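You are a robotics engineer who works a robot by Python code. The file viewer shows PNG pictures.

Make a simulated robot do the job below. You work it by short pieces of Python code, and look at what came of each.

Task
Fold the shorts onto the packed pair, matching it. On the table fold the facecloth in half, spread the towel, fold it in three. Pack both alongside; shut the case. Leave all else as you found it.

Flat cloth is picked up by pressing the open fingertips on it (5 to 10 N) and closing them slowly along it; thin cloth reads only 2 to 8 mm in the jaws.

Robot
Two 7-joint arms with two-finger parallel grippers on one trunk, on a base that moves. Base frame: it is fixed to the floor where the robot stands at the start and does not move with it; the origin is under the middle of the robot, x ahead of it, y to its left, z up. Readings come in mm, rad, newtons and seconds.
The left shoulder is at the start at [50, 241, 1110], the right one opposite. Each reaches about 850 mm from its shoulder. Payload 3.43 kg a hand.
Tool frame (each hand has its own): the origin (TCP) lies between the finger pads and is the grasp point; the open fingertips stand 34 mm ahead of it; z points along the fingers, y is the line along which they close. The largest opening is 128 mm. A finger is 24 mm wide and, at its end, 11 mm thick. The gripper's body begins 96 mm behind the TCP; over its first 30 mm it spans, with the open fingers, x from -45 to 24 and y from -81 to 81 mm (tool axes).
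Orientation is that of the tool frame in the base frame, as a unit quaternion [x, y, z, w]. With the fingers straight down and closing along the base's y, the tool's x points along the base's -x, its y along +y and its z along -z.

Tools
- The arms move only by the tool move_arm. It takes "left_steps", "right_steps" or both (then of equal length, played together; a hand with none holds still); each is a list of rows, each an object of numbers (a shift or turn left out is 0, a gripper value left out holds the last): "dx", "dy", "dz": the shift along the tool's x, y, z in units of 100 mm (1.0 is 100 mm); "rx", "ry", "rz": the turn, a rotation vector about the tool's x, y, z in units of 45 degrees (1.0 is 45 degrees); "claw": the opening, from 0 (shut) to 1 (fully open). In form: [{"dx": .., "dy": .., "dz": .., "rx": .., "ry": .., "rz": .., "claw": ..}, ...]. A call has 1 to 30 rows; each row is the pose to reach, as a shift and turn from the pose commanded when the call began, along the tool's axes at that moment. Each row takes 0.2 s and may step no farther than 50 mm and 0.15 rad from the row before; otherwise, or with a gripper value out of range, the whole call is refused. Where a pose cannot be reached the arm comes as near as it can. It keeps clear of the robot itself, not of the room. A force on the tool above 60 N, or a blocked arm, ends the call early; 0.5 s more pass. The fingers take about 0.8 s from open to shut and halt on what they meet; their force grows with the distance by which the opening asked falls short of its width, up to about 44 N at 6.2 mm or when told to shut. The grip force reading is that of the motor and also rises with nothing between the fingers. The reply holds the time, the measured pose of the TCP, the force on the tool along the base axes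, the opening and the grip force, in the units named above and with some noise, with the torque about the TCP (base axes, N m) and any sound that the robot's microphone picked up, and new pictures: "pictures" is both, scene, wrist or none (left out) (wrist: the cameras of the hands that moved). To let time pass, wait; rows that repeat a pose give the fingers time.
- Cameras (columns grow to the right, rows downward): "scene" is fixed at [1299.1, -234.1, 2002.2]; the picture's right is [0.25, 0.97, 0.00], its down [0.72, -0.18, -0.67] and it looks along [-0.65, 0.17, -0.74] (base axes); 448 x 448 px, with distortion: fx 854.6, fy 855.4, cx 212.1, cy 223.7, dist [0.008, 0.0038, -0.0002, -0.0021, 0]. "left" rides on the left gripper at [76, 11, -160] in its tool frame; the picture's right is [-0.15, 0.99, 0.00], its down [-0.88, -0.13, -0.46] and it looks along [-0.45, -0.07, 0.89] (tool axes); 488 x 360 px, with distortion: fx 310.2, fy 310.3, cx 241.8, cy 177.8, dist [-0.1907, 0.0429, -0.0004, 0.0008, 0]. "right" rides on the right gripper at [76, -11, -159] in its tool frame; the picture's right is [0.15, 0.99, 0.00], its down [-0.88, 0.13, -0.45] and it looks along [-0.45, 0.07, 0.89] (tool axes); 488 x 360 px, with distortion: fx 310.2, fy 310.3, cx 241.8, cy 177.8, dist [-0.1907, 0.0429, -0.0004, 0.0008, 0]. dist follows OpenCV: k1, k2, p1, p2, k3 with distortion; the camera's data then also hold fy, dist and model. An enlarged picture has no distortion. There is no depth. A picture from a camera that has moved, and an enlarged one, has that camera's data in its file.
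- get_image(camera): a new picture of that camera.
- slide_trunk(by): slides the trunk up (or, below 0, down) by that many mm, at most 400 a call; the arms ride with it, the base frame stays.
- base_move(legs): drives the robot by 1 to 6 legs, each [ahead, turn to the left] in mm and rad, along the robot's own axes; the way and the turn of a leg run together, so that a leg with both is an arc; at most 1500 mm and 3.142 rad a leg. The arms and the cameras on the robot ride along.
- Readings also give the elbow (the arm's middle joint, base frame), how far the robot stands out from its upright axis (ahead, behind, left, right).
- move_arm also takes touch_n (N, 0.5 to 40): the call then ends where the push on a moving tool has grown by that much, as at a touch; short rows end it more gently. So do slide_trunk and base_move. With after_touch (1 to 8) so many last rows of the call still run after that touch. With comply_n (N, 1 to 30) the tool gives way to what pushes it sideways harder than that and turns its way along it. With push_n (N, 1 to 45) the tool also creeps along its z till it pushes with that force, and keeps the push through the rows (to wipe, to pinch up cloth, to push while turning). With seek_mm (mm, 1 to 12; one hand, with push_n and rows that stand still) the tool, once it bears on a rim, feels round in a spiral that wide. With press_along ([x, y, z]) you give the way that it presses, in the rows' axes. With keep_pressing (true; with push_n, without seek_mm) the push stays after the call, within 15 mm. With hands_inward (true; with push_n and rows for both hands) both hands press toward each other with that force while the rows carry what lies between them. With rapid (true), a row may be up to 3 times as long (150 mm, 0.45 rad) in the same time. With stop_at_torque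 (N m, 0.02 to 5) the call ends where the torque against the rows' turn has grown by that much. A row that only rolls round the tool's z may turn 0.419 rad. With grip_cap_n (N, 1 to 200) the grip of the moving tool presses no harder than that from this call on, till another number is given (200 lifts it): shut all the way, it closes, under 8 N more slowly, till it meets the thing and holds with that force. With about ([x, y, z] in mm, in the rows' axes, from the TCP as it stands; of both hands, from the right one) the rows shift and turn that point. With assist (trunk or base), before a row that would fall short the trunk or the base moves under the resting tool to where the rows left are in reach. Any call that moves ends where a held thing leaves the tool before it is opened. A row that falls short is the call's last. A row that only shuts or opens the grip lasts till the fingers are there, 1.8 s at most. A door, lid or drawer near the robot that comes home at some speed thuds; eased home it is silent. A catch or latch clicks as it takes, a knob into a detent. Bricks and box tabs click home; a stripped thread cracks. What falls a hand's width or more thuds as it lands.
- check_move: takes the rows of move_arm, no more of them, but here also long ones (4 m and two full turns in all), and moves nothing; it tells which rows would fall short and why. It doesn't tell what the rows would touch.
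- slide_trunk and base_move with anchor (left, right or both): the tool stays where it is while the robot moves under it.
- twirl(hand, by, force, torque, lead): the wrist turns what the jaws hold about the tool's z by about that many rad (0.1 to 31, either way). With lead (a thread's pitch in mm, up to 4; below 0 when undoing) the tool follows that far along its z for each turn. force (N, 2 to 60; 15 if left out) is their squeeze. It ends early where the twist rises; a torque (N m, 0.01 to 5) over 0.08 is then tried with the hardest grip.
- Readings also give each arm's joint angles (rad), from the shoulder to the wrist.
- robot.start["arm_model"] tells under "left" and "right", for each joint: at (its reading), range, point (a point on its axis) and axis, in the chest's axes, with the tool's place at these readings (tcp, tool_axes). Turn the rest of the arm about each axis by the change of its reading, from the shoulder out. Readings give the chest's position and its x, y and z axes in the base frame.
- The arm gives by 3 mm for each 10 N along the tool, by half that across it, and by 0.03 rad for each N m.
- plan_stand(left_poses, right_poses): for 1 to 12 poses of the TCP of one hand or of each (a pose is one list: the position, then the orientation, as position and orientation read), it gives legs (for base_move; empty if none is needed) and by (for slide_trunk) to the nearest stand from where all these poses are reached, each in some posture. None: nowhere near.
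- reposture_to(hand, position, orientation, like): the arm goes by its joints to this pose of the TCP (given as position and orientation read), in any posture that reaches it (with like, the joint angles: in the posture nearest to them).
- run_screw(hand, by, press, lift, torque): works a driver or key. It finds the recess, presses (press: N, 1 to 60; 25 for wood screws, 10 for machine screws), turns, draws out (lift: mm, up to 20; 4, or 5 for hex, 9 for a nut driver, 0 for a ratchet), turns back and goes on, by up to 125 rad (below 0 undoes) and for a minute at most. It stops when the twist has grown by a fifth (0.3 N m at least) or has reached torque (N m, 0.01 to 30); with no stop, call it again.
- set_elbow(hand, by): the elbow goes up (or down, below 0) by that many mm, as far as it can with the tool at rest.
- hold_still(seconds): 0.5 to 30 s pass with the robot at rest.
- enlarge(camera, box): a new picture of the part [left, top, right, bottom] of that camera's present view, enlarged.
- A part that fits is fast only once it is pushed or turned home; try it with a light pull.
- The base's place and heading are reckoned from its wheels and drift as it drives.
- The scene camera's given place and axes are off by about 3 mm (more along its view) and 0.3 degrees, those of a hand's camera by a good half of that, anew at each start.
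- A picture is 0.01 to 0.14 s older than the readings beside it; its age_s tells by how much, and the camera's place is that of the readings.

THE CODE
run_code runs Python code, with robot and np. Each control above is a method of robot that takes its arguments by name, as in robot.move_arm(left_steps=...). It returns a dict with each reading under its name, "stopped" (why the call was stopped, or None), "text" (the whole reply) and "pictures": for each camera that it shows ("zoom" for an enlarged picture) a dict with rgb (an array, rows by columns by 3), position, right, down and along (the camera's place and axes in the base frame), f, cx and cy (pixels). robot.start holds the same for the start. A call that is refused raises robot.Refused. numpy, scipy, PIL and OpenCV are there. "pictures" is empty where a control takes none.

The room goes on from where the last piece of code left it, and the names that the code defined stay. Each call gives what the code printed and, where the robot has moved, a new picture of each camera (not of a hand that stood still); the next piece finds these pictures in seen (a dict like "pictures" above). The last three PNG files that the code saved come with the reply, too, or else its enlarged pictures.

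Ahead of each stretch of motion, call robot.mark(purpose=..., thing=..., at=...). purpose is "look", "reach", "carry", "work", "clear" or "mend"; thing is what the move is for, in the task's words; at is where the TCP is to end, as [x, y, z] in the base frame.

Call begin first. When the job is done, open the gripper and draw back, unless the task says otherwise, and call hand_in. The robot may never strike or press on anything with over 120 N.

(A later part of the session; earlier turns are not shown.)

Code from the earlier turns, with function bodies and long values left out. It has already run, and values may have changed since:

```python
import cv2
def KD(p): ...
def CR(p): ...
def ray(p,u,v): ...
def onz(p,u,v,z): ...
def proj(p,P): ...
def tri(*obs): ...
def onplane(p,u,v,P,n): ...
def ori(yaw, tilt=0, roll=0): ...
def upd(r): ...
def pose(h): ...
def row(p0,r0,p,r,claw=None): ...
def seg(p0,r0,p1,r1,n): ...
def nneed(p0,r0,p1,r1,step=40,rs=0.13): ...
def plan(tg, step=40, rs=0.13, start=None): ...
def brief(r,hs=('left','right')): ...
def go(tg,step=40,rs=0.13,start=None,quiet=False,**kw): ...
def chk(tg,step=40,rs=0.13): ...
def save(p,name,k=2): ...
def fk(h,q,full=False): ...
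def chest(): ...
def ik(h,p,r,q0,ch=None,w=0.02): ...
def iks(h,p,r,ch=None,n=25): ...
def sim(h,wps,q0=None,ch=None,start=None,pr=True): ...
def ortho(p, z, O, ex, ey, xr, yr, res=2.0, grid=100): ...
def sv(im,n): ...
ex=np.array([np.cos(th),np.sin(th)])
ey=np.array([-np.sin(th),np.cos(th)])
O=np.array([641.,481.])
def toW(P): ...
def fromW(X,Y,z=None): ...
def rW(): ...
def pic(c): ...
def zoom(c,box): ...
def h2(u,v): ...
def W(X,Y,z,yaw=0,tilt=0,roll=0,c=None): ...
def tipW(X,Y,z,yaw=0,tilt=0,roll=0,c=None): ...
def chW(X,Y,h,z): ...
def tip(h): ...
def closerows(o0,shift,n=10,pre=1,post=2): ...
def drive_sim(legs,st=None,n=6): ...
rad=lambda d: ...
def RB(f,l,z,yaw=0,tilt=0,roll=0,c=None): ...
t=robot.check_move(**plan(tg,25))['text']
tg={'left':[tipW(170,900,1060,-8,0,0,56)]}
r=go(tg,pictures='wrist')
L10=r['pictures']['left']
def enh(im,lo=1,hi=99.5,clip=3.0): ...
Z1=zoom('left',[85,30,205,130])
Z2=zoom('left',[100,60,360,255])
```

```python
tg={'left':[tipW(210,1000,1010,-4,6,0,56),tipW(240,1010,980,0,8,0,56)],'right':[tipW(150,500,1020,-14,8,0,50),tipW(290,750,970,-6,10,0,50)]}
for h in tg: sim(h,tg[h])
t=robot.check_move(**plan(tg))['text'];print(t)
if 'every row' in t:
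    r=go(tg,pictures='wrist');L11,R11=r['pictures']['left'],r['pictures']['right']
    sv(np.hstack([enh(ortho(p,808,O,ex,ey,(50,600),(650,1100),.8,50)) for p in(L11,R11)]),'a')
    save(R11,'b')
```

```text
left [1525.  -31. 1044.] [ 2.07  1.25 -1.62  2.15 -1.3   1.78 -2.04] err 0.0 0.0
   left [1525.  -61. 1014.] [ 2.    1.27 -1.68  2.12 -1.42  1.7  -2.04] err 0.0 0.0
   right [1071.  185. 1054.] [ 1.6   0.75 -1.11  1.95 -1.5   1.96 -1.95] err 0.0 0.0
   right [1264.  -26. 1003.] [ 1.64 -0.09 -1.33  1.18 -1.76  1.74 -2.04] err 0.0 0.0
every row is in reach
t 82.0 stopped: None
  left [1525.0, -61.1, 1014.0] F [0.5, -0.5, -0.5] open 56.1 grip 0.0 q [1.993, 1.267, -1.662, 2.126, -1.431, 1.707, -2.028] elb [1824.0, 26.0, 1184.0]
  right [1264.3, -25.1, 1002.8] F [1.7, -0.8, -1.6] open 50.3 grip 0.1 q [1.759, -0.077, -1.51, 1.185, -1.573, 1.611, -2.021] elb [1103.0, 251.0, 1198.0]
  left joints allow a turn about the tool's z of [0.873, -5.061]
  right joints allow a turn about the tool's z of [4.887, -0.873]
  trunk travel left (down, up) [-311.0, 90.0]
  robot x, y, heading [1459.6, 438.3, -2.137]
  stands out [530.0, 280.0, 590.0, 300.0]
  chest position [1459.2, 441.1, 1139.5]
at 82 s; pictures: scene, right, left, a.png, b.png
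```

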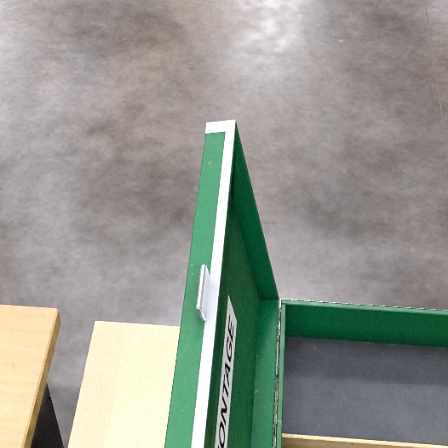

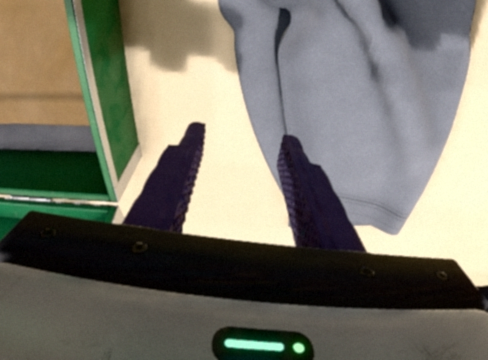

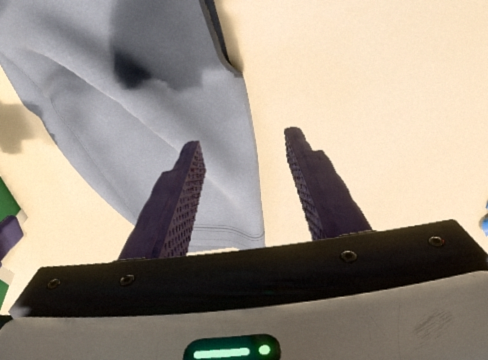

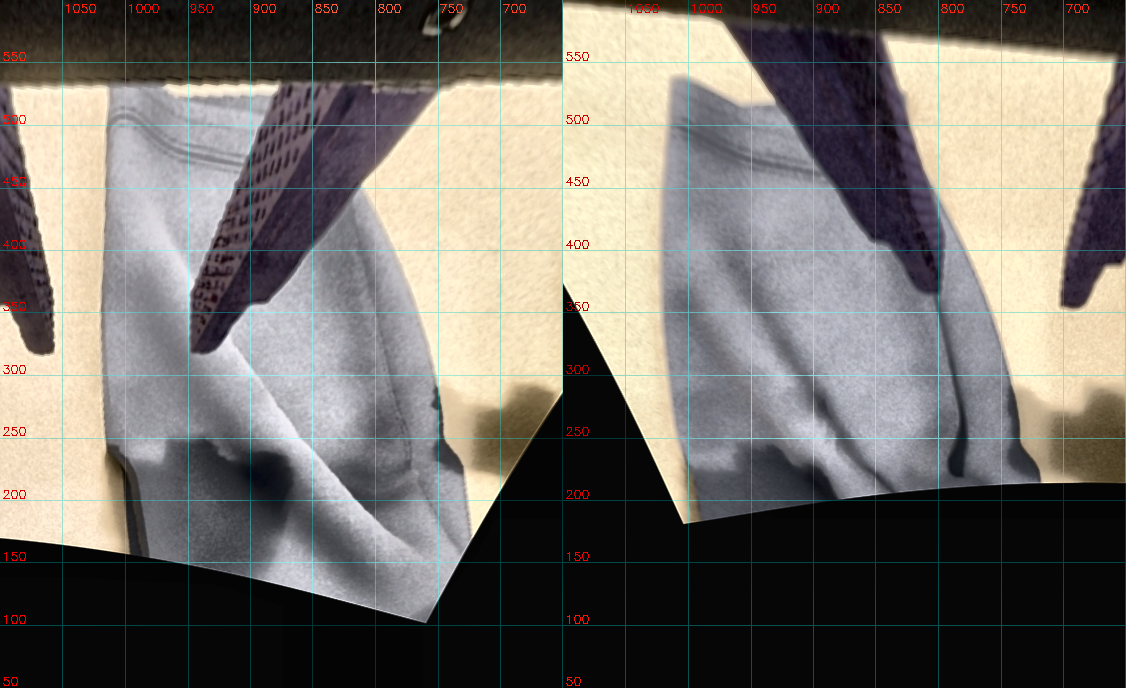

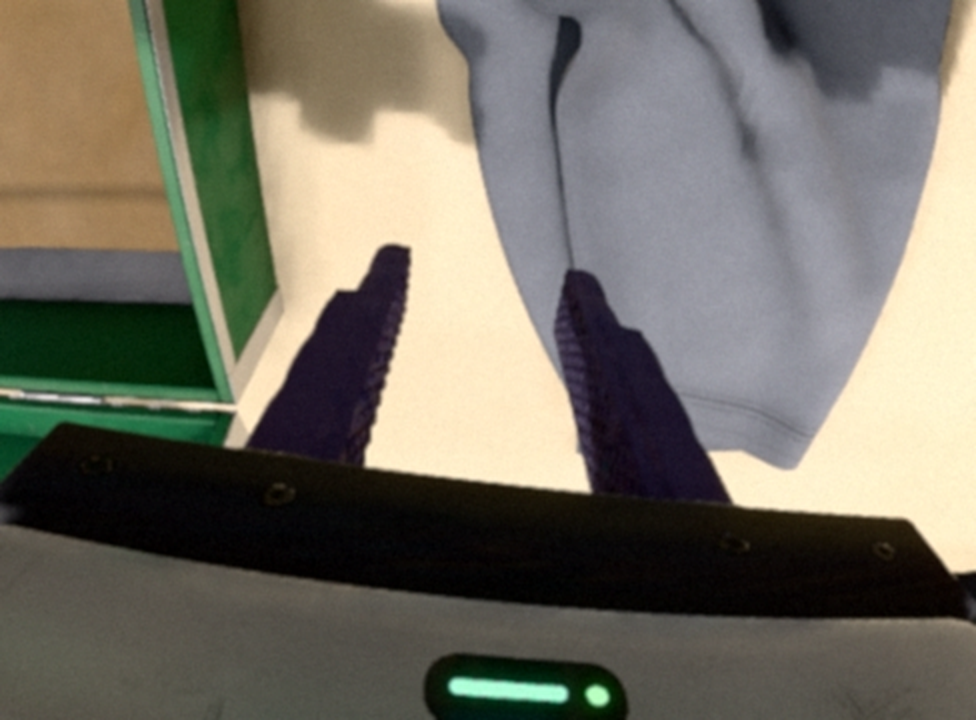

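```python
tg={'left':[tipW(254,1010,900,80,-6,0,56),tipW(254,986,822,90,-8,0,56)],'right':[tipW(254,780,900,-80,-6,0,56),tipW(254,806,826,-90,-10,0,56)]}
for h in tg: sim(h,tg[h])
print(len(plan(tg)['left_steps']));chk(tg)
for zc in (1140,1200):
  ch=chW(*rW(),zc);print(zc)
  for h,ws in [('left',[tipW(254,986,1200,90,-8,0),tipW(330,555,1190,90,-8,-25),tipW(350,555,1090,90,-8,-25),tipW(100,555,840,90,-8,-10)]),('right',[tipW(254,770,1200,-90,-8,15),tipW(330,340,1190,-90,0,25),tipW(350,340,1090,-90,0,25),tipW(100,340,840,-90,0,10)])]:
    q=np.array([1.86,.77,-1.86,1.6,-1.39,1.44,-.5])
    for w in ws:
        q,e,a=ik(h,w[0],w[1],q,ch);print('  ',h,toW(w[0]).round(),q,round(e,1),round(a,3),'fingers dir',(w[1].apply([0,0,1])[:2]@np.array([ex,ey]).T))
```

```text
left [1522.  -81.  934.] [ 1.84  1.27 -1.79  1.96 -1.41  1.51 -0.82] err 0.0 0.0
   left [1501.  -73.  856.] [ 1.68  1.23 -1.87  1.97 -1.53  1.26 -0.6 ] err 0.0 0.0
   right [1297.   -6.  934.] [ 1.61 -0.09 -1.52  1.15 -1.48  1.55 -0.75] err 0.0 0.0
   right [1320.  -13.  859.] [ 1.47 -0.1  -1.59  1.15 -1.57  1.38 -0.58] err 0.0 0.0
14
every row is in reach
1140
   left [ 254.  991. 1234.] [ 2.48  0.89 -1.82  1.41 -0.95  2.01 -0.68] 0.0 0.001 fingers dir [-0.   -0.14]
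   left [ 316.  560. 1221.] [ 2.25 -0.39 -1.88  0.39 -1.11  1.59 -0.59] 0.2 0.004 fingers dir [ 0.42 -0.14]
   left [ 336.  560. 1121.] [ 2.15 -0.23 -1.95  0.79 -1.17  1.35 -0.39] 0.0 0.001 fingers dir [ 0.42 -0.14]
   left [ 94. 560. 873.] [ 2.04 -0.31 -2.06  1.61 -1.31  0.91  0.46] 0.0 0.001 fingers dir [ 0.17 -0.14]
   right [ 245.  765. 1233.] [ 2.26 -0.04 -1.49  1.01 -1.11  1.68 -0.67] 0.0 0.001 fingers dir [0.26 0.14]
   right [ 316.  340. 1221.] [ 2.16  0.58 -1.66  0.87 -1.37  1.63 -1.5 ] 0.0 0.0 fingers dir [ 0.42 -0.  ]
   right [ 336.  340. 1121.] [ 2.01  0.69 -1.7   1.09 -1.41  1.43 -1.41] 0.0 0.0 fingers dir [ 0.42 -0.  ]
   right [ 94. 340. 873.] [ 1.79  1.37 -1.93  2.06 -1.68  1.27 -1.12] 0.0 0.001 fingers dir [ 0.17 -0.  ]
1200
   left [ 254.  991. 1234.] [ 2.27  1.01 -1.63  1.61 -1.06  1.96 -0.59] 0.0 0.0 fingers dir [-0.   -0.14]
   left [ 316.  560. 1221.] [ 2.15 -0.23 -1.73  0.77 -1.34  1.5  -0.37] 0.1 0.001 fingers dir [ 0.42 -0.14]
   left [ 336.  560. 1121.] [ 2.   -0.16 -1.83  0.95 -1.43  1.32 -0.25] 0.0 0.0 fingers dir [ 0.42 -0.14]
   left [ 94. 560. 873.] [ 1.7  -0.26 -1.99  1.56 -1.67  1.08  0.54] 0.0 0.001 fingers dir [ 0.17 -0.14]
   right [ 245.  765. 1233.] [ 2.17  0.03 -1.52  1.23 -1.17  1.56 -0.57] 0.0 0.001 fingers dir [0.26 0.14]
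   right [ 316.  340. 1221.] [ 2.08  0.7  -1.67  1.09 -1.4   1.52 -1.41] 0.0 0.0 fingers dir [ 0.42 -0.  ]
   right [ 336.  340. 1121.] [ 1.92  0.75 -1.72  1.21 -1.46  1.32 -1.36] 0.0 0.0 fingers dir [ 0.42 -0.  ]
   right [ 94. 340. 873.] [ 1.65  1.34 -1.98  2.01 -1.78  1.11 -1.09] 0.0 0.001 fingers dir [ 0.17 -0.  ]
at 82 s; pictures: scene
```

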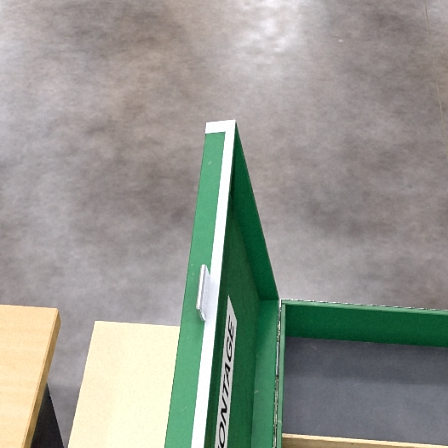

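```python
robot.mark(purpose='reach',thing='shorts: both ends of the cross fold',at=list(tg['right'][1][0]))
r=go(tg);print(tip('left'),tip('right'))
r=upd(robot.move_arm(left_steps=[{}]*8,right_steps=[{}]*8,push_n=4,pictures='wrist'));brief(r);print(tip('left'),tip('right'))
L12,R12=r['pictures']['left'],r['pictures']['right']
sv(np.hstack([enh(ortho(p,808,O,ex,ey,(50,500),(650,1100),.8,50)) for p in(L12,R12)]),'a')
```

```text
t 85.2 stopped: None
  left [1500.5, -72.5, 855.7] F [-0.1, 1.3, -0.5] open 56.1 grip 0.0 q [1.693, 1.229, -1.881, 1.969, -1.527, 1.262, -0.606] elb [1810.0, 12.0, 1149.0]
  right [1319.5, -12.7, 859.8] F [-0.8, -0.3, -0.6] open 56.4 grip 0.1 q [1.47, -0.101, -1.588, 1.147, -1.564, 1.381, -0.585] elb [1108.0, 245.0, 1108.0]
  left joints allow a turn about the tool's z of [2.269, -3.491]
  right joints allow a turn about the tool's z of [3.491, -2.269]
  trunk travel left (down, up) [-311.0, 90.0]
  robot x, y, heading [1459.7, 438.2, -2.137]
  stands out [530.0, 280.0, 590.0, 300.0]
  chest position [1459.1, 441.3, 1139.7]
[253.83 985.59 822.02] [254.23 805.47 826.3 ]
t 87.1 stopped: None
  left [1499.2, -72.0, 841.9] F [-0.1, 0.4, 0.6] open 56.1 grip 0.1 q [1.662, 1.218, -1.892, 1.962, -1.55, 1.227, -0.602] elb [1808.0, 11.0, 1145.0]
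  right [1321.3, -13.3, 848.0] F [-0.4, -1.5, 1.9] open 56.3 grip 0.0 q [1.45, -0.108, -1.6, 1.136, -1.576, 1.361, -0.579] elb [1110.0, 245.0, 1102.0]
  left joints allow a turn about the tool's z of [2.269, -3.491]
  right joints allow a turn about the tool's z of [3.491, -2.269]
  trunk travel left (down, up) [-311.0, 90.0]
  robot x, y, heading [1459.7, 438.2, -2.137]
  stands out [530.0, 280.0, 590.0, 300.0]
  chest position [1459.2, 441.2, 1139.7]
[253.78 984.13 808.23] [254.25 807.37 814.5 ]
at 87 s; pictures: scene, right, left, a.png
```

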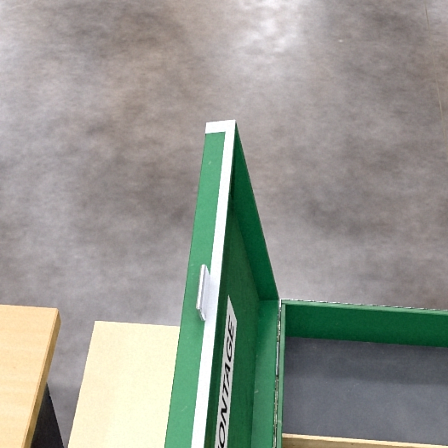

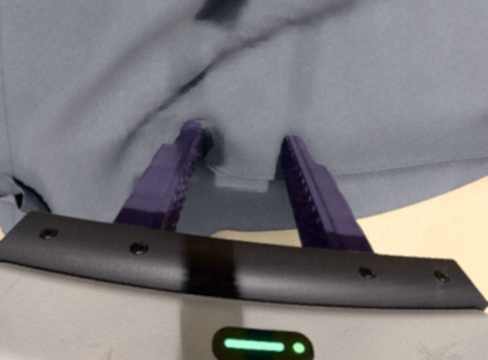

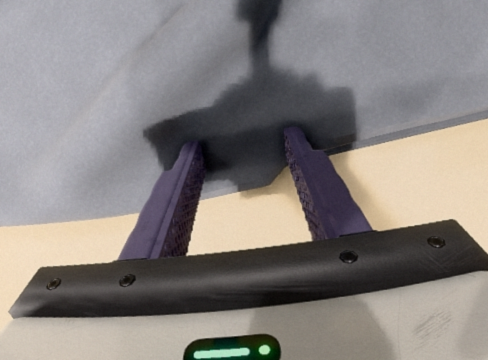

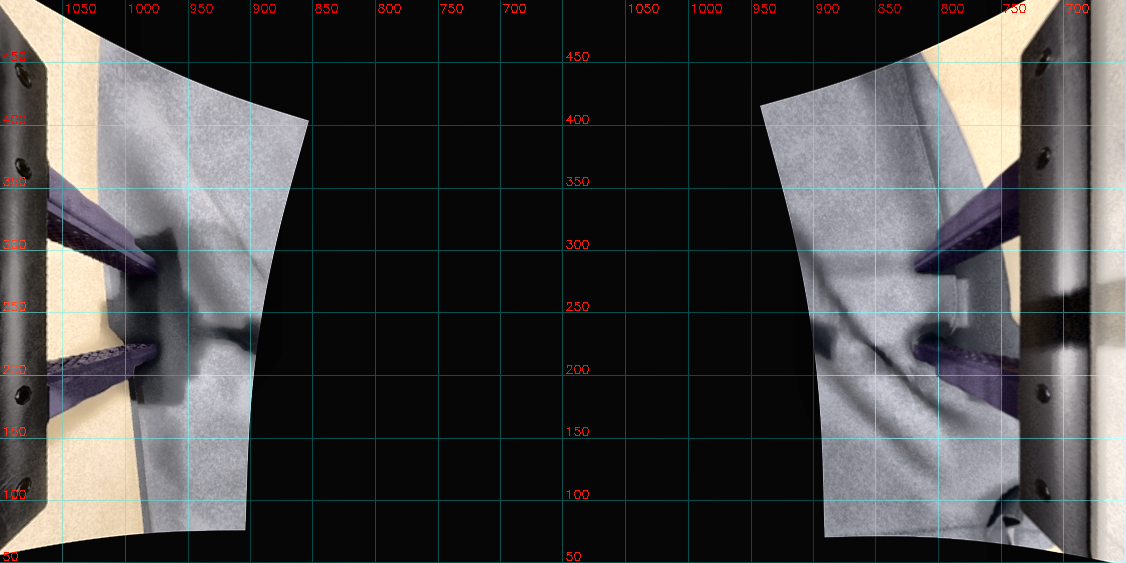

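```python
def slide(h,dW,n,pre=0,post=0):
    p,rr=pose(h);d=np.r_[dW[0]*ex+dW[1]*ey,dW[2]]
    rows=[{}]*pre+[row(p,rr,p+d*i/n,rr) for i in range(1,n+1)]
    return rows+[rows[-1]]*post
robot.mark(purpose='work',thing='shorts: smooth the upper half',at=list(tipW(254,766,812,-90,-10)[0]))
rs=slide('right',(0,-42,0),8,4)
r=upd(robot.move_arm(left_steps=[{}]*len(rs),right_steps=rs,push_n=4,pictures='wrist'));brief(r);print(tip('left'),tip('right'))
L12,R12=r['pictures']['left'],r['pictures']['right']
sv(np.hstack([enh(ortho(p,808,O,ex,ey,(50,500),(650,1100),.8,50)) for p in(L12,R12)]),'a')
```

```text
t 89.9 stopped: None
  left [1498.5, -71.9, 839.8] F [0.2, 0.0, 3.7] open 56.1 grip 0.1 q [1.656, 1.215, -1.892, 1.962, -1.557, 1.222, -0.599] elb [1807.0, 10.0, 1144.0]
  right [1284.8, -0.9, 838.5] F [2.6, -1.8, 4.2] open 56.4 grip 0.1 q [1.436, 0.005, -1.609, 1.223, -1.581, 1.344, -0.606] elb [1079.0, 261.0, 1097.0]
  left joints allow a turn about the tool's z of [2.269, -3.491]
  right joints allow a turn about the tool's z of [3.491, -2.269]
  trunk travel left (down, up) [-311.0, 90.0]
  robot x, y, heading [1459.7, 438.2, -2.137]
  stands out [540.0, 280.0, 590.0, 290.0]
  chest position [1459.4, 441.6, 1139.7]
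[254.03 983.52 806.12] [253.99 768.96 805.03]
at 90 s; pictures: scene, right, a.png
```

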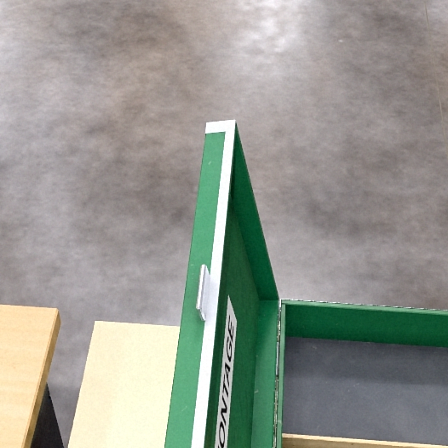

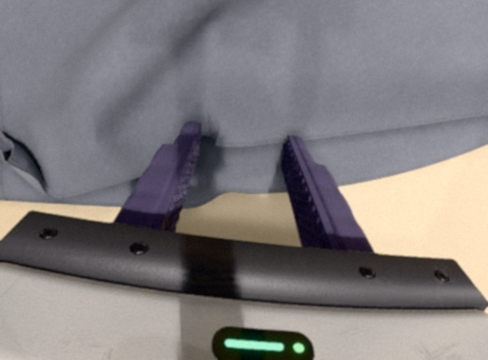

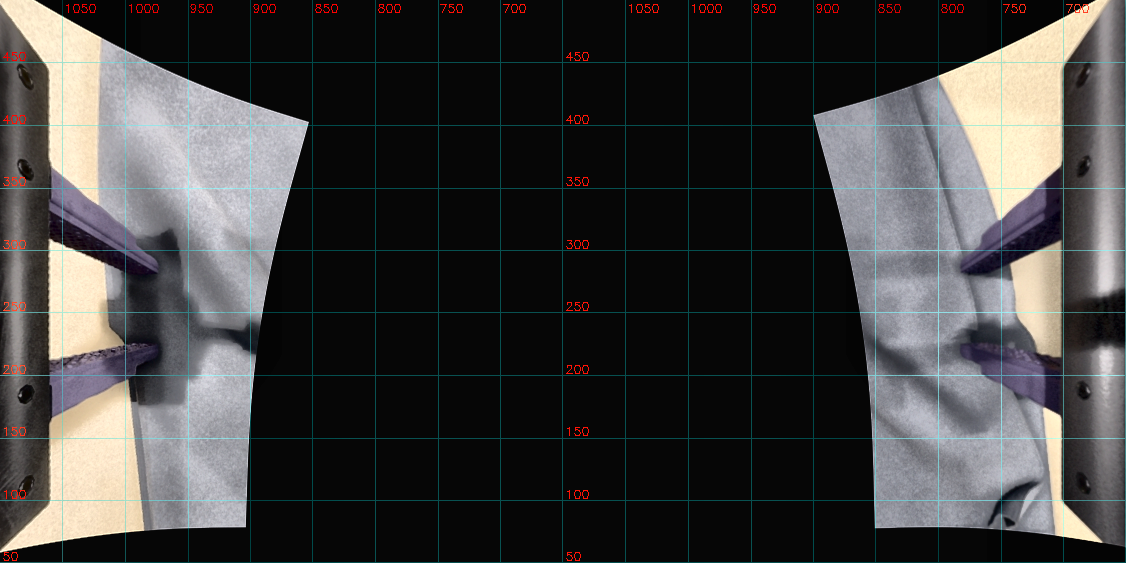

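```python
robot.mark(purpose='mend',thing='shorts: smooth the upper half',at=list(tipW(254,778,806,-90,-10)[0]))
r=go({'right':[tipW(254,775,828,-90,-10),tipW(254,808,830,-90,-10),tipW(254,810,809,-90,-10)]},step=25);print(tip('right'))
rs=slide('right',(0,-36,0),8,5)
r=upd(robot.move_arm(left_steps=[{}]*len(rs),right_steps=rs,push_n=6,pictures='wrist'));brief(r);print(tip('left'),tip('right'))
L12,R12=pic('left'),r['pictures']['right']
sv(np.hstack([enh(ortho(p,808,O,ex,ey,(50,500),(650,1100),.8,50)) for p in(L12,R12)]),'a')
```

```text
t 91.1 stopped: None
  right [1322.8, -12.8, 841.6] F [1.6, -1.4, -1.7] open 56.4 grip 0.0 q [1.44, -0.11, -1.611, 1.138, -1.585, 1.347, -0.583] elb [1111.0, 245.0, 1099.0]
  right joints allow a turn about the tool's z of [3.491, -2.269]
  trunk travel left (down, up) [-311.0, 90.0]
  robot x, y, heading [1459.6, 438.2, -2.137]
  stands out [530.0, 280.0, 590.0, 300.0]
  chest position [1459.1, 441.4, 1139.7]
[253.42 808.66 808.11]
t 94.0 stopped: None
  left [1497.9, -71.5, 839.5] F [-1.1, 0.4, 5.5] open 55.9 grip 0.1 q [1.653, 1.215, -1.89, 1.962, -1.56, 1.216, -0.599] elb [1807.0, 10.0, 1144.0]
  right [1294.6, -3.7, 839.5] F [8.9, -3.7, 10.7] open 56.4 grip 0.0 q [1.435, -0.012, -1.607, 1.213, -1.581, 1.333, -0.607] elb [1084.0, 258.0, 1097.0]
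  left joints allow a turn about the tool's z of [2.269, -3.491]
  right joints allow a turn about the tool's z of [3.665, -2.269]
  trunk travel left (down, up) [-311.0, 90.0]
  robot x, y, heading [1459.7, 438.2, -2.137]
  stands out [540.0, 280.0, 590.0, 290.0]
  chest position [1459.7, 442.1, 1139.7]
[253.92 982.7  805.84] [253.73 779.58 806.11]
at 94 s; pictures: scene, right, a.png
```

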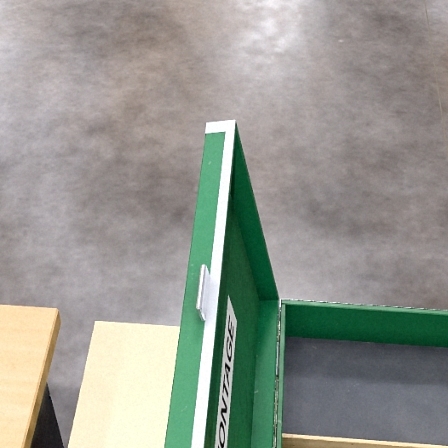

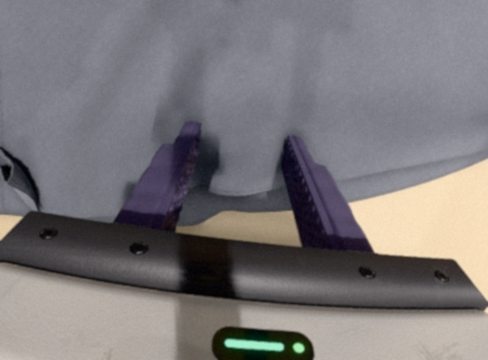

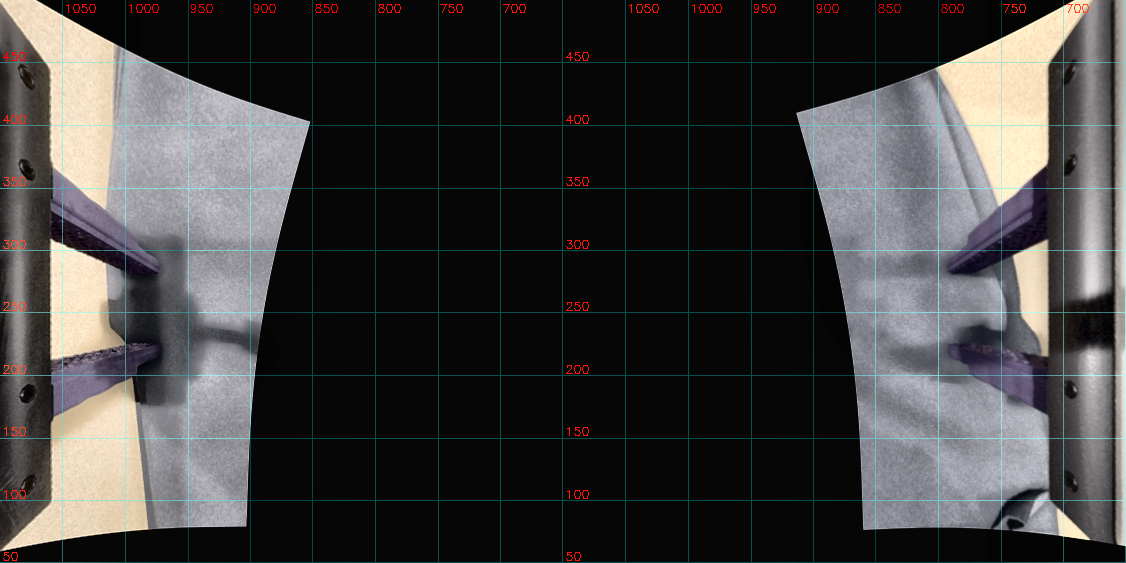

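```python
robot.mark(purpose='work',thing='shorts: pinch the cross-fold line',at=list(pose('right')[0]))
p,rr=pose('right');back=row(p,rr,p+np.r_[5*ey,0],rr)
ls=closerows(56,0,12,2,3);rs=[{**back,'claw':x['claw']} for x in ls]
r=upd(robot.move_arm(left_steps=ls,right_steps=rs,push_n=8,pictures='wrist'));brief(r);print(tip('left'),tip('right'))
save(zoom('left',[110,60,380,260]),'a',2);save(zoom('right',[110,60,380,260]),'b',2)
```

```text
t 97.9 stopped: stopped in row 9 (right hand): the held thing left the tool; the commanded pose is now the measured one
  left [1496.2, -72.2, 840.4] F [0.3, 0.4, 2.3] open 21.9 grip 1.9 q [1.651, 1.216, -1.883, 1.965, -1.564, 1.215, -0.597] elb [1807.0, 10.0, 1143.0]
  right [1295.8, -4.6, 840.5] F [3.0, -1.4, 1.9] open 21.8 grip 1.2 q [1.44, -0.021, -1.611, 1.213, -1.588, 1.339, -0.599] elb [1086.0, 256.0, 1098.0]
  left joints allow a turn about the tool's z of [2.269, -3.491]
  right joints allow a turn about the tool's z of [3.491, -2.269]
  trunk travel left (down, up) [-311.0, 90.0]
  robot x, y, heading [1459.7, 438.3, -2.137]
  stands out [540.0, 280.0, 590.0, 290.0]
  chest position [1459.2, 441.7, 1139.4]
  stopped in row 9 (right hand) the held thing left the tool; the commanded pose is now the measured one
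[255.33 981.28 806.75] [254.39 780.63 807.04]
at 98 s; pictures: scene, right, left, a.png, b.png
```

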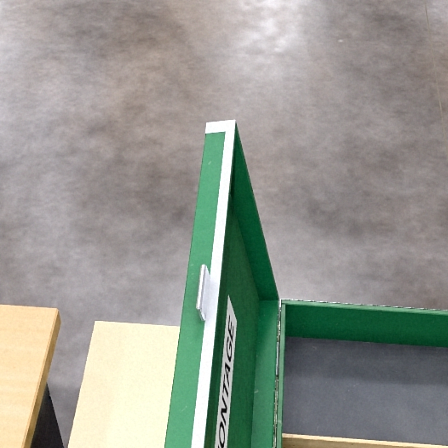

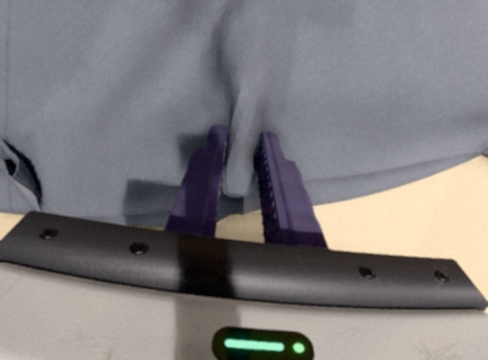

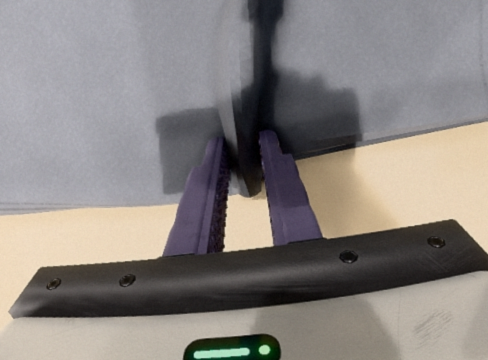

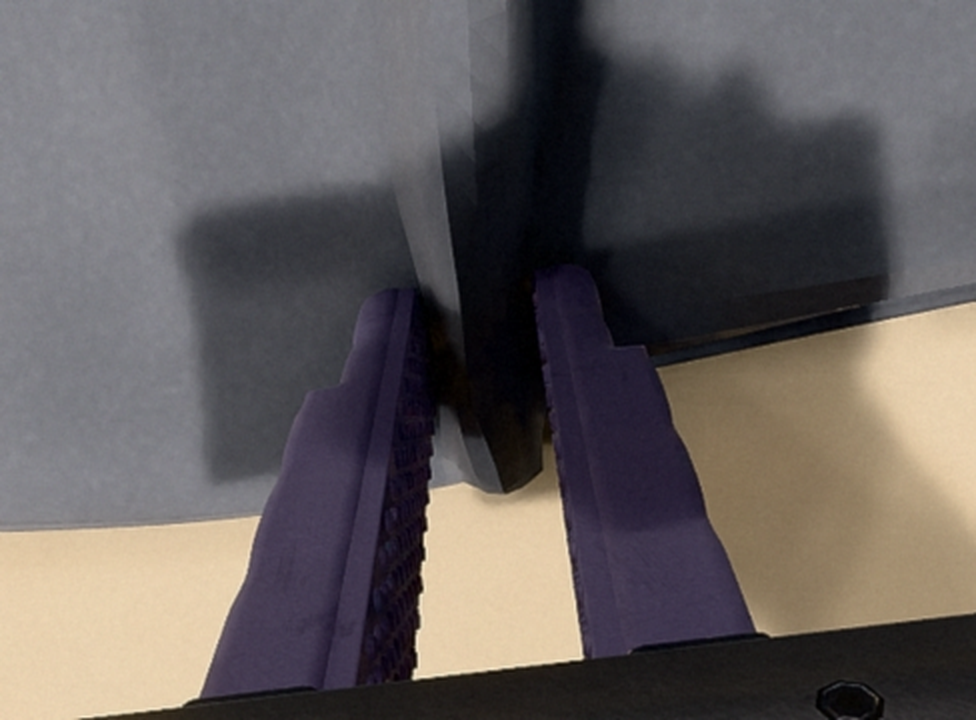

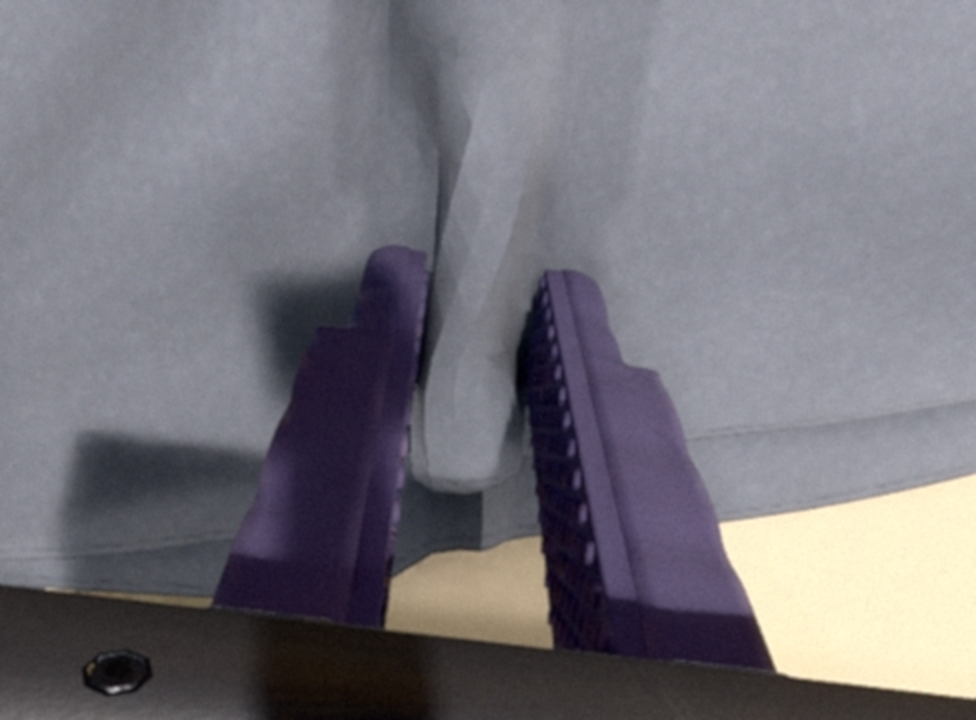

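```python
ZRr=zoom('right',[110,60,380,260])
a=enh(ortho(R12,803,O,ex,ey,(150,370),(680,820),.3,20));b=enh(ortho(ZRr,803,O,ex,ey,(150,370),(680,820),.3,20))
sv(np.hstack([a,b]),'a')
```

```text
at 98 s; pictures: a.png
```

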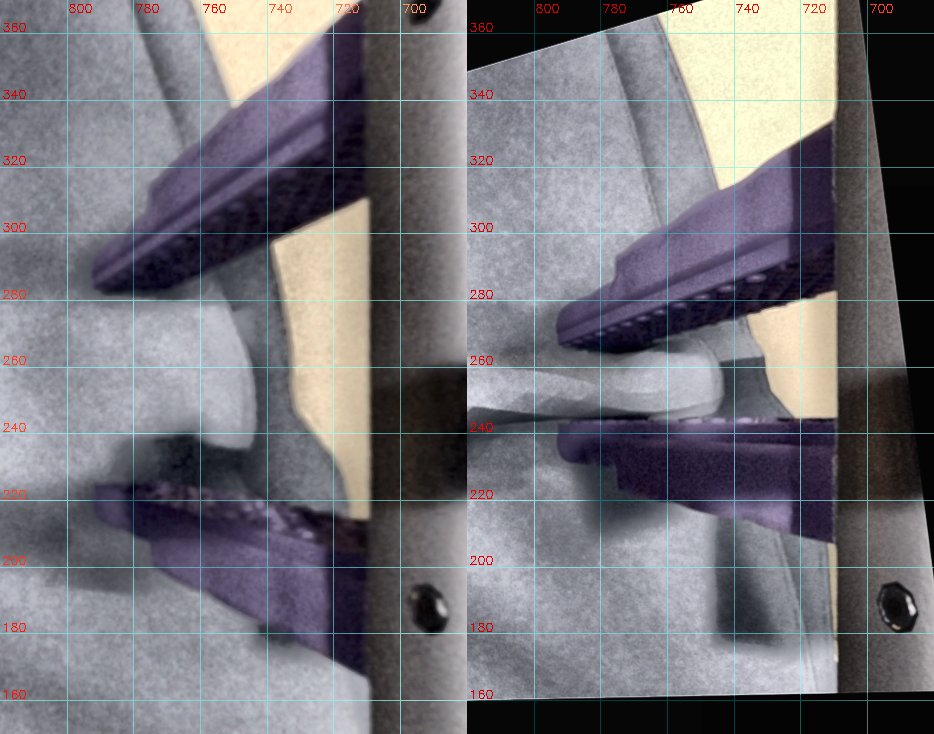

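```python
robot.mark(purpose='mend',thing='shorts: pinch both halves at the outer seam',at=list(tipW(254,742,804,-71,-10)[0]))
r=go({'right':[tipW(254,778,818,-90,-10,0,40),tipW(254,752,822,-78,-10,0,56),tipW(254,742,816,-71,-10,0,56),tipW(254,741,806,-71,-10,0,56)]},step=15);print(tip('right'))
r=upd(robot.move_arm(right_steps=[{}]*5,push_n=7,pictures='wrist'));brief(r);print(tip('left'),tip('right'))
ZRr=zoom('right',[110,60,380,260]);save(ZRr,'b')
sv(enh(ortho(ZRr,803,O,ex,ey,(150,370),(660,820),.3,20)),'a')
```

```text
t 99.2 stopped: None
  right [1258.4, 6.7, 838.4] F [1.8, -0.9, 1.3] open 55.8 grip 0.0 q [1.436, 0.038, -1.599, 1.187, -1.538, 1.4, -1.016] elb [1070.0, 266.0, 1097.0]
  right joints allow a turn about the tool's z of [4.014, -1.92]
  trunk travel left (down, up) [-311.0, 90.0]
  robot x, y, heading [1459.7, 438.2, -2.137]
  stands out [560.0, 280.0, 590.0, 300.0]
  chest position [1459.1, 441.4, 1139.7]
[253.26 740.98 804.89]
t 100.3 stopped: None
  left [1496.3, -72.2, 840.4] F [0.7, 0.3, 2.5] open 21.9 grip 2.1 q [1.649, 1.216, -1.885, 1.963, -1.564, 1.215, -0.597] elb [1807.0, 10.0, 1144.0]
  right [1258.6, 6.7, 837.0] F [0.4, -0.5, 8.7] open 55.8 grip 0.1 q [1.433, 0.037, -1.6, 1.183, -1.541, 1.398, -1.014] elb [1071.0, 265.0, 1097.0]
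  right joints allow a turn about the tool's z of [4.014, -1.92]
  trunk travel left (down, up) [-311.0, 90.0]
  robot x, y, heading [1459.6, 438.2, -2.137]
  stands out [560.0, 280.0, 590.0, 300.0]
  chest position [1459.2, 442.0, 1139.7]
[255.23 981.36 806.75] [253.2  741.18 803.49]
at 100 s; pictures: scene, right, b.png, a.png
```

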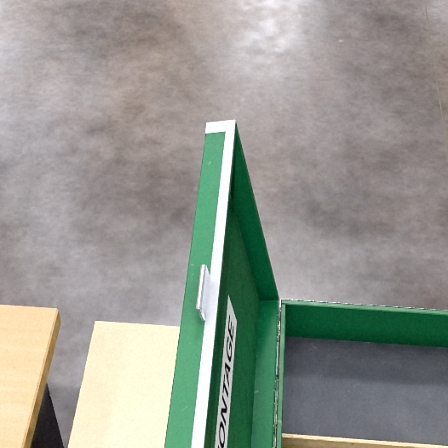

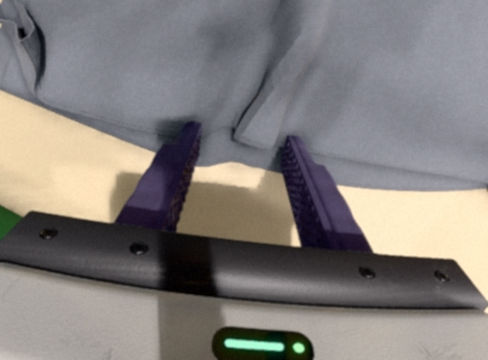

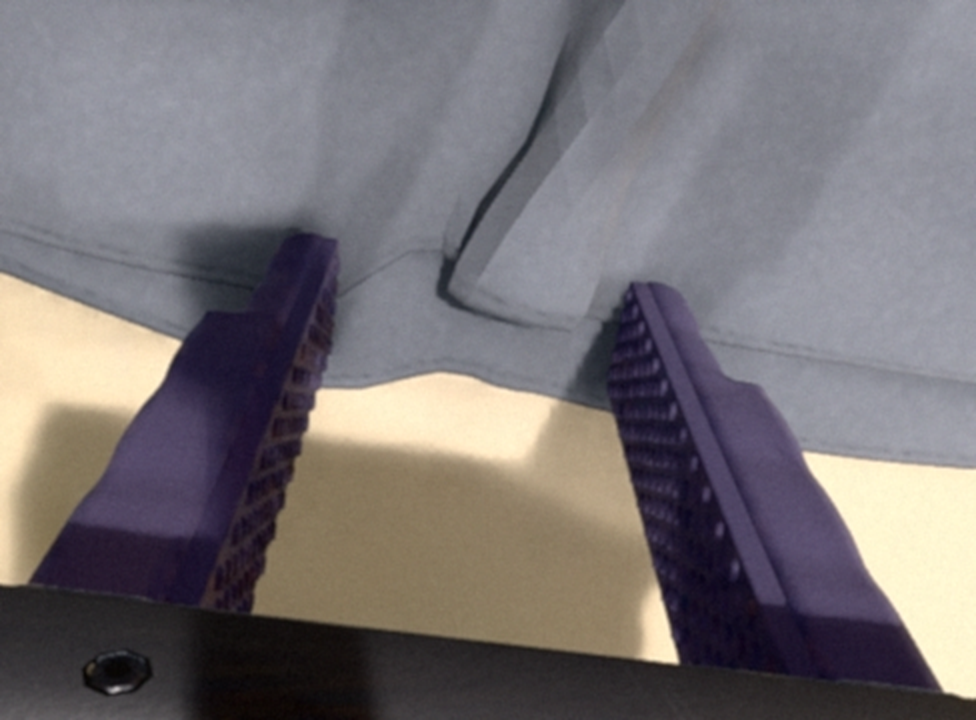

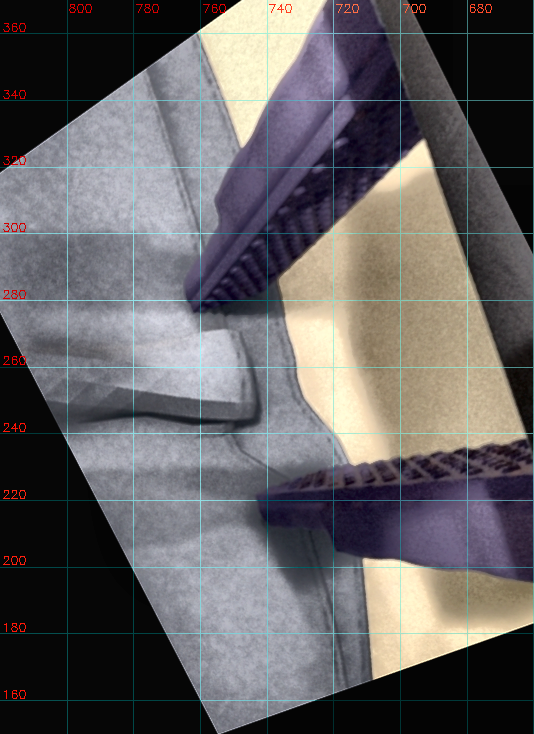

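```python
robot.mark(purpose='work',thing='shorts: pinch the cross-fold line',at=list(pose('right')[0]))
rs=closerows(56,0,12,1,3);ls=[{'claw':min(22/128,x['claw'])} for x in rs]
r=upd(robot.move_arm(left_steps=ls,right_steps=rs,push_n=8,pictures='wrist'));brief(r);print(tip('left'),tip('right'))
save(zoom('left',[110,60,380,260]),'a',2);save(zoom('right',[110,60,380,260]),'b',2)
```

```text
t 104.3 stopped: stopped in row 9 (right hand): the held thing left the tool; the commanded pose is now the measured one
  left [1495.1, -73.0, 840.6] F [0.9, 0.1, 3.3] open 17.5 grip 2.7 q [1.648, 1.215, -1.88, 1.963, -1.564, 1.215, -0.599] elb [1806.0, 10.0, 1143.0]
  right [1259.8, 5.8, 837.6] F [1.0, -2.2, 2.4] open 17.7 grip 1.1 q [1.433, 0.04, -1.597, 1.187, -1.538, 1.393, -1.018] elb [1070.0, 266.0, 1096.0]
  left joints allow a turn about the tool's z of [2.269, -3.491]
  right joints allow a turn about the tool's z of [4.014, -1.92]
  trunk travel left (down, up) [-311.0, 90.0]
  robot x, y, heading [1459.6, 438.2, -2.137]
  stands out [560.0, 280.0, 590.0, 300.0]
  chest position [1459.2, 441.5, 1139.5]
  stopped in row 9 (right hand) the held thing left the tool; the commanded pose is now the measured one
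[256.44 980.42 806.95] [253.73 742.83 804.13]
at 104 s; pictures: scene, right, left, a.png, b.png
```

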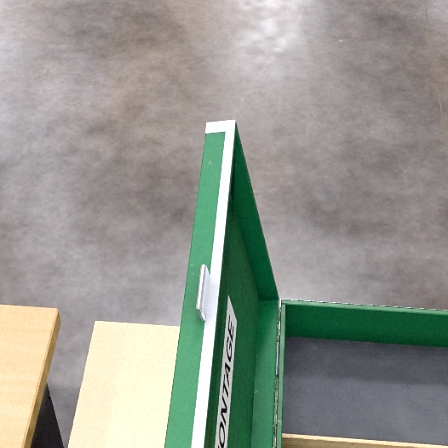

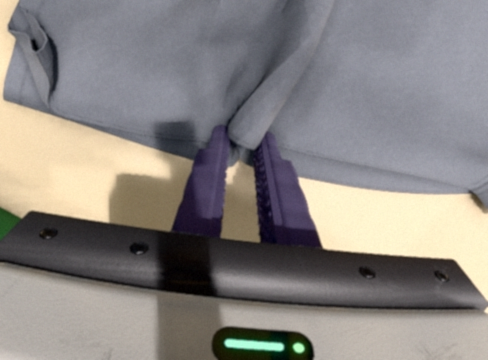

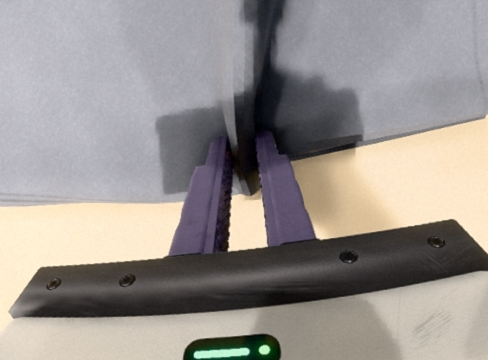

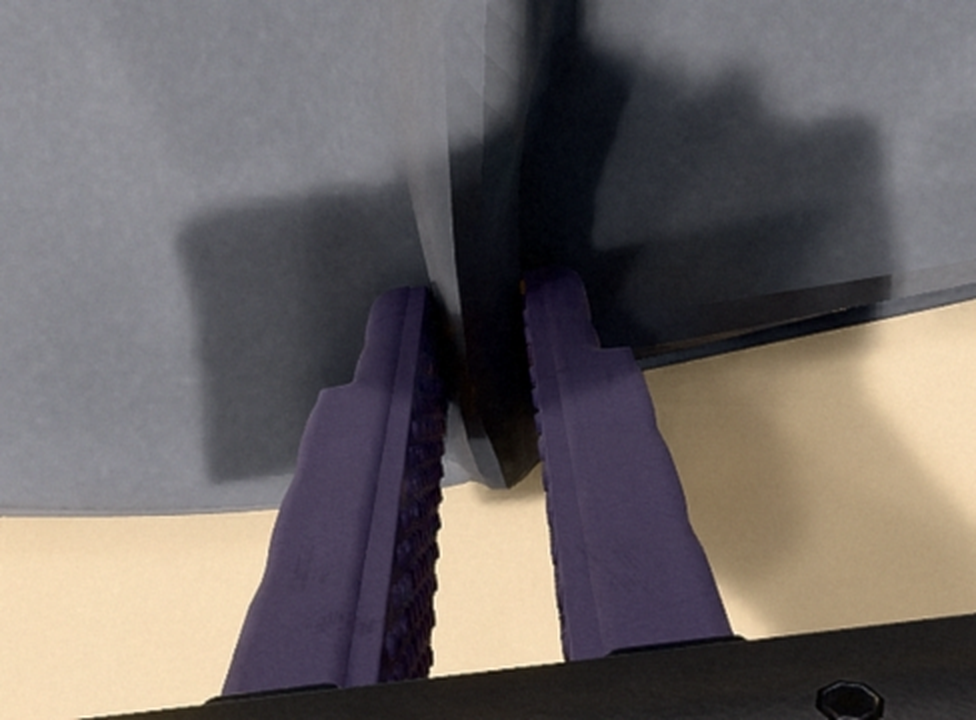

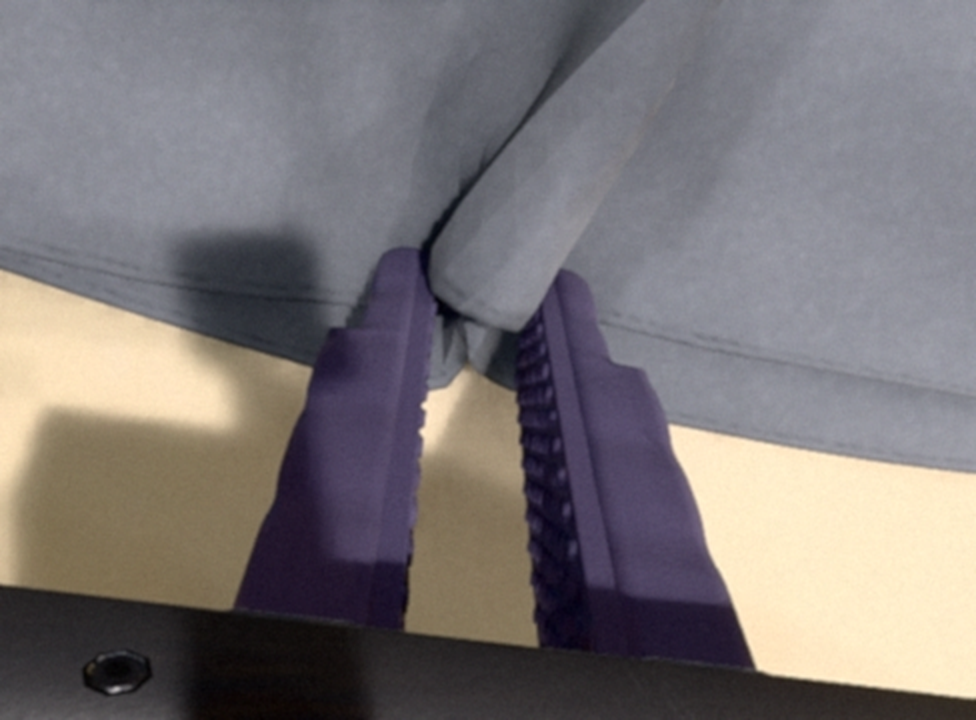

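```python
p,rr=pose('right');inw=np.r_[-0.3*ex+0.95*ey,0]
rs=[row(p,rr,p+[0,0,2.5],rr),row(p,rr,p+[0,0,2.5]+4*inw,rr),row(p,rr,p+[0,0,2.5]+8*inw,rr),row(p,rr,p+[0,0,0]+8*inw,rr)]
rs+=[{**rs[-1],'claw':0}]*5
ls=[{}]*4+[{'claw':0}]*5
r=upd(robot.move_arm(left_steps=ls,right_steps=rs,pictures='wrist'));brief(r);print(tip('left'),tip('right'))
save(zoom('left',[110,60,380,260]),'a',2);save(zoom('right',[110,60,380,260]),'b',2)
```

```text
t 111.2 stopped: None
  left [1495.4, -73.1, 841.3] F [-0.4, -1.1, 3.3] open 8.0 grip 37.9 q [1.648, 1.22, -1.878, 1.969, -1.567, 1.211, -0.599] elb [1808.0, 11.0, 1143.0]
  right [1267.7, 5.8, 837.7] F [2.1, -1.7, 2.9] open 8.2 grip 5.3 q [1.431, 0.024, -1.599, 1.189, -1.539, 1.391, -1.002] elb [1074.0, 264.0, 1096.0]
  left joints allow a turn about the tool's z of [2.269, -3.491]
  right joints allow a turn about the tool's z of [4.014, -1.92]
  trunk travel left (down, up) [-311.0, 90.0]
  robot x, y, heading [1459.7, 438.2, -2.137]
  stands out [550.0, 280.0, 590.0, 300.0]
  chest position [1459.2, 441.5, 1139.7]
[256.61 980.56 807.68] [251.22 750.39 804.24]
at 111 s; pictures: scene, right, left, a.png, b.png
```

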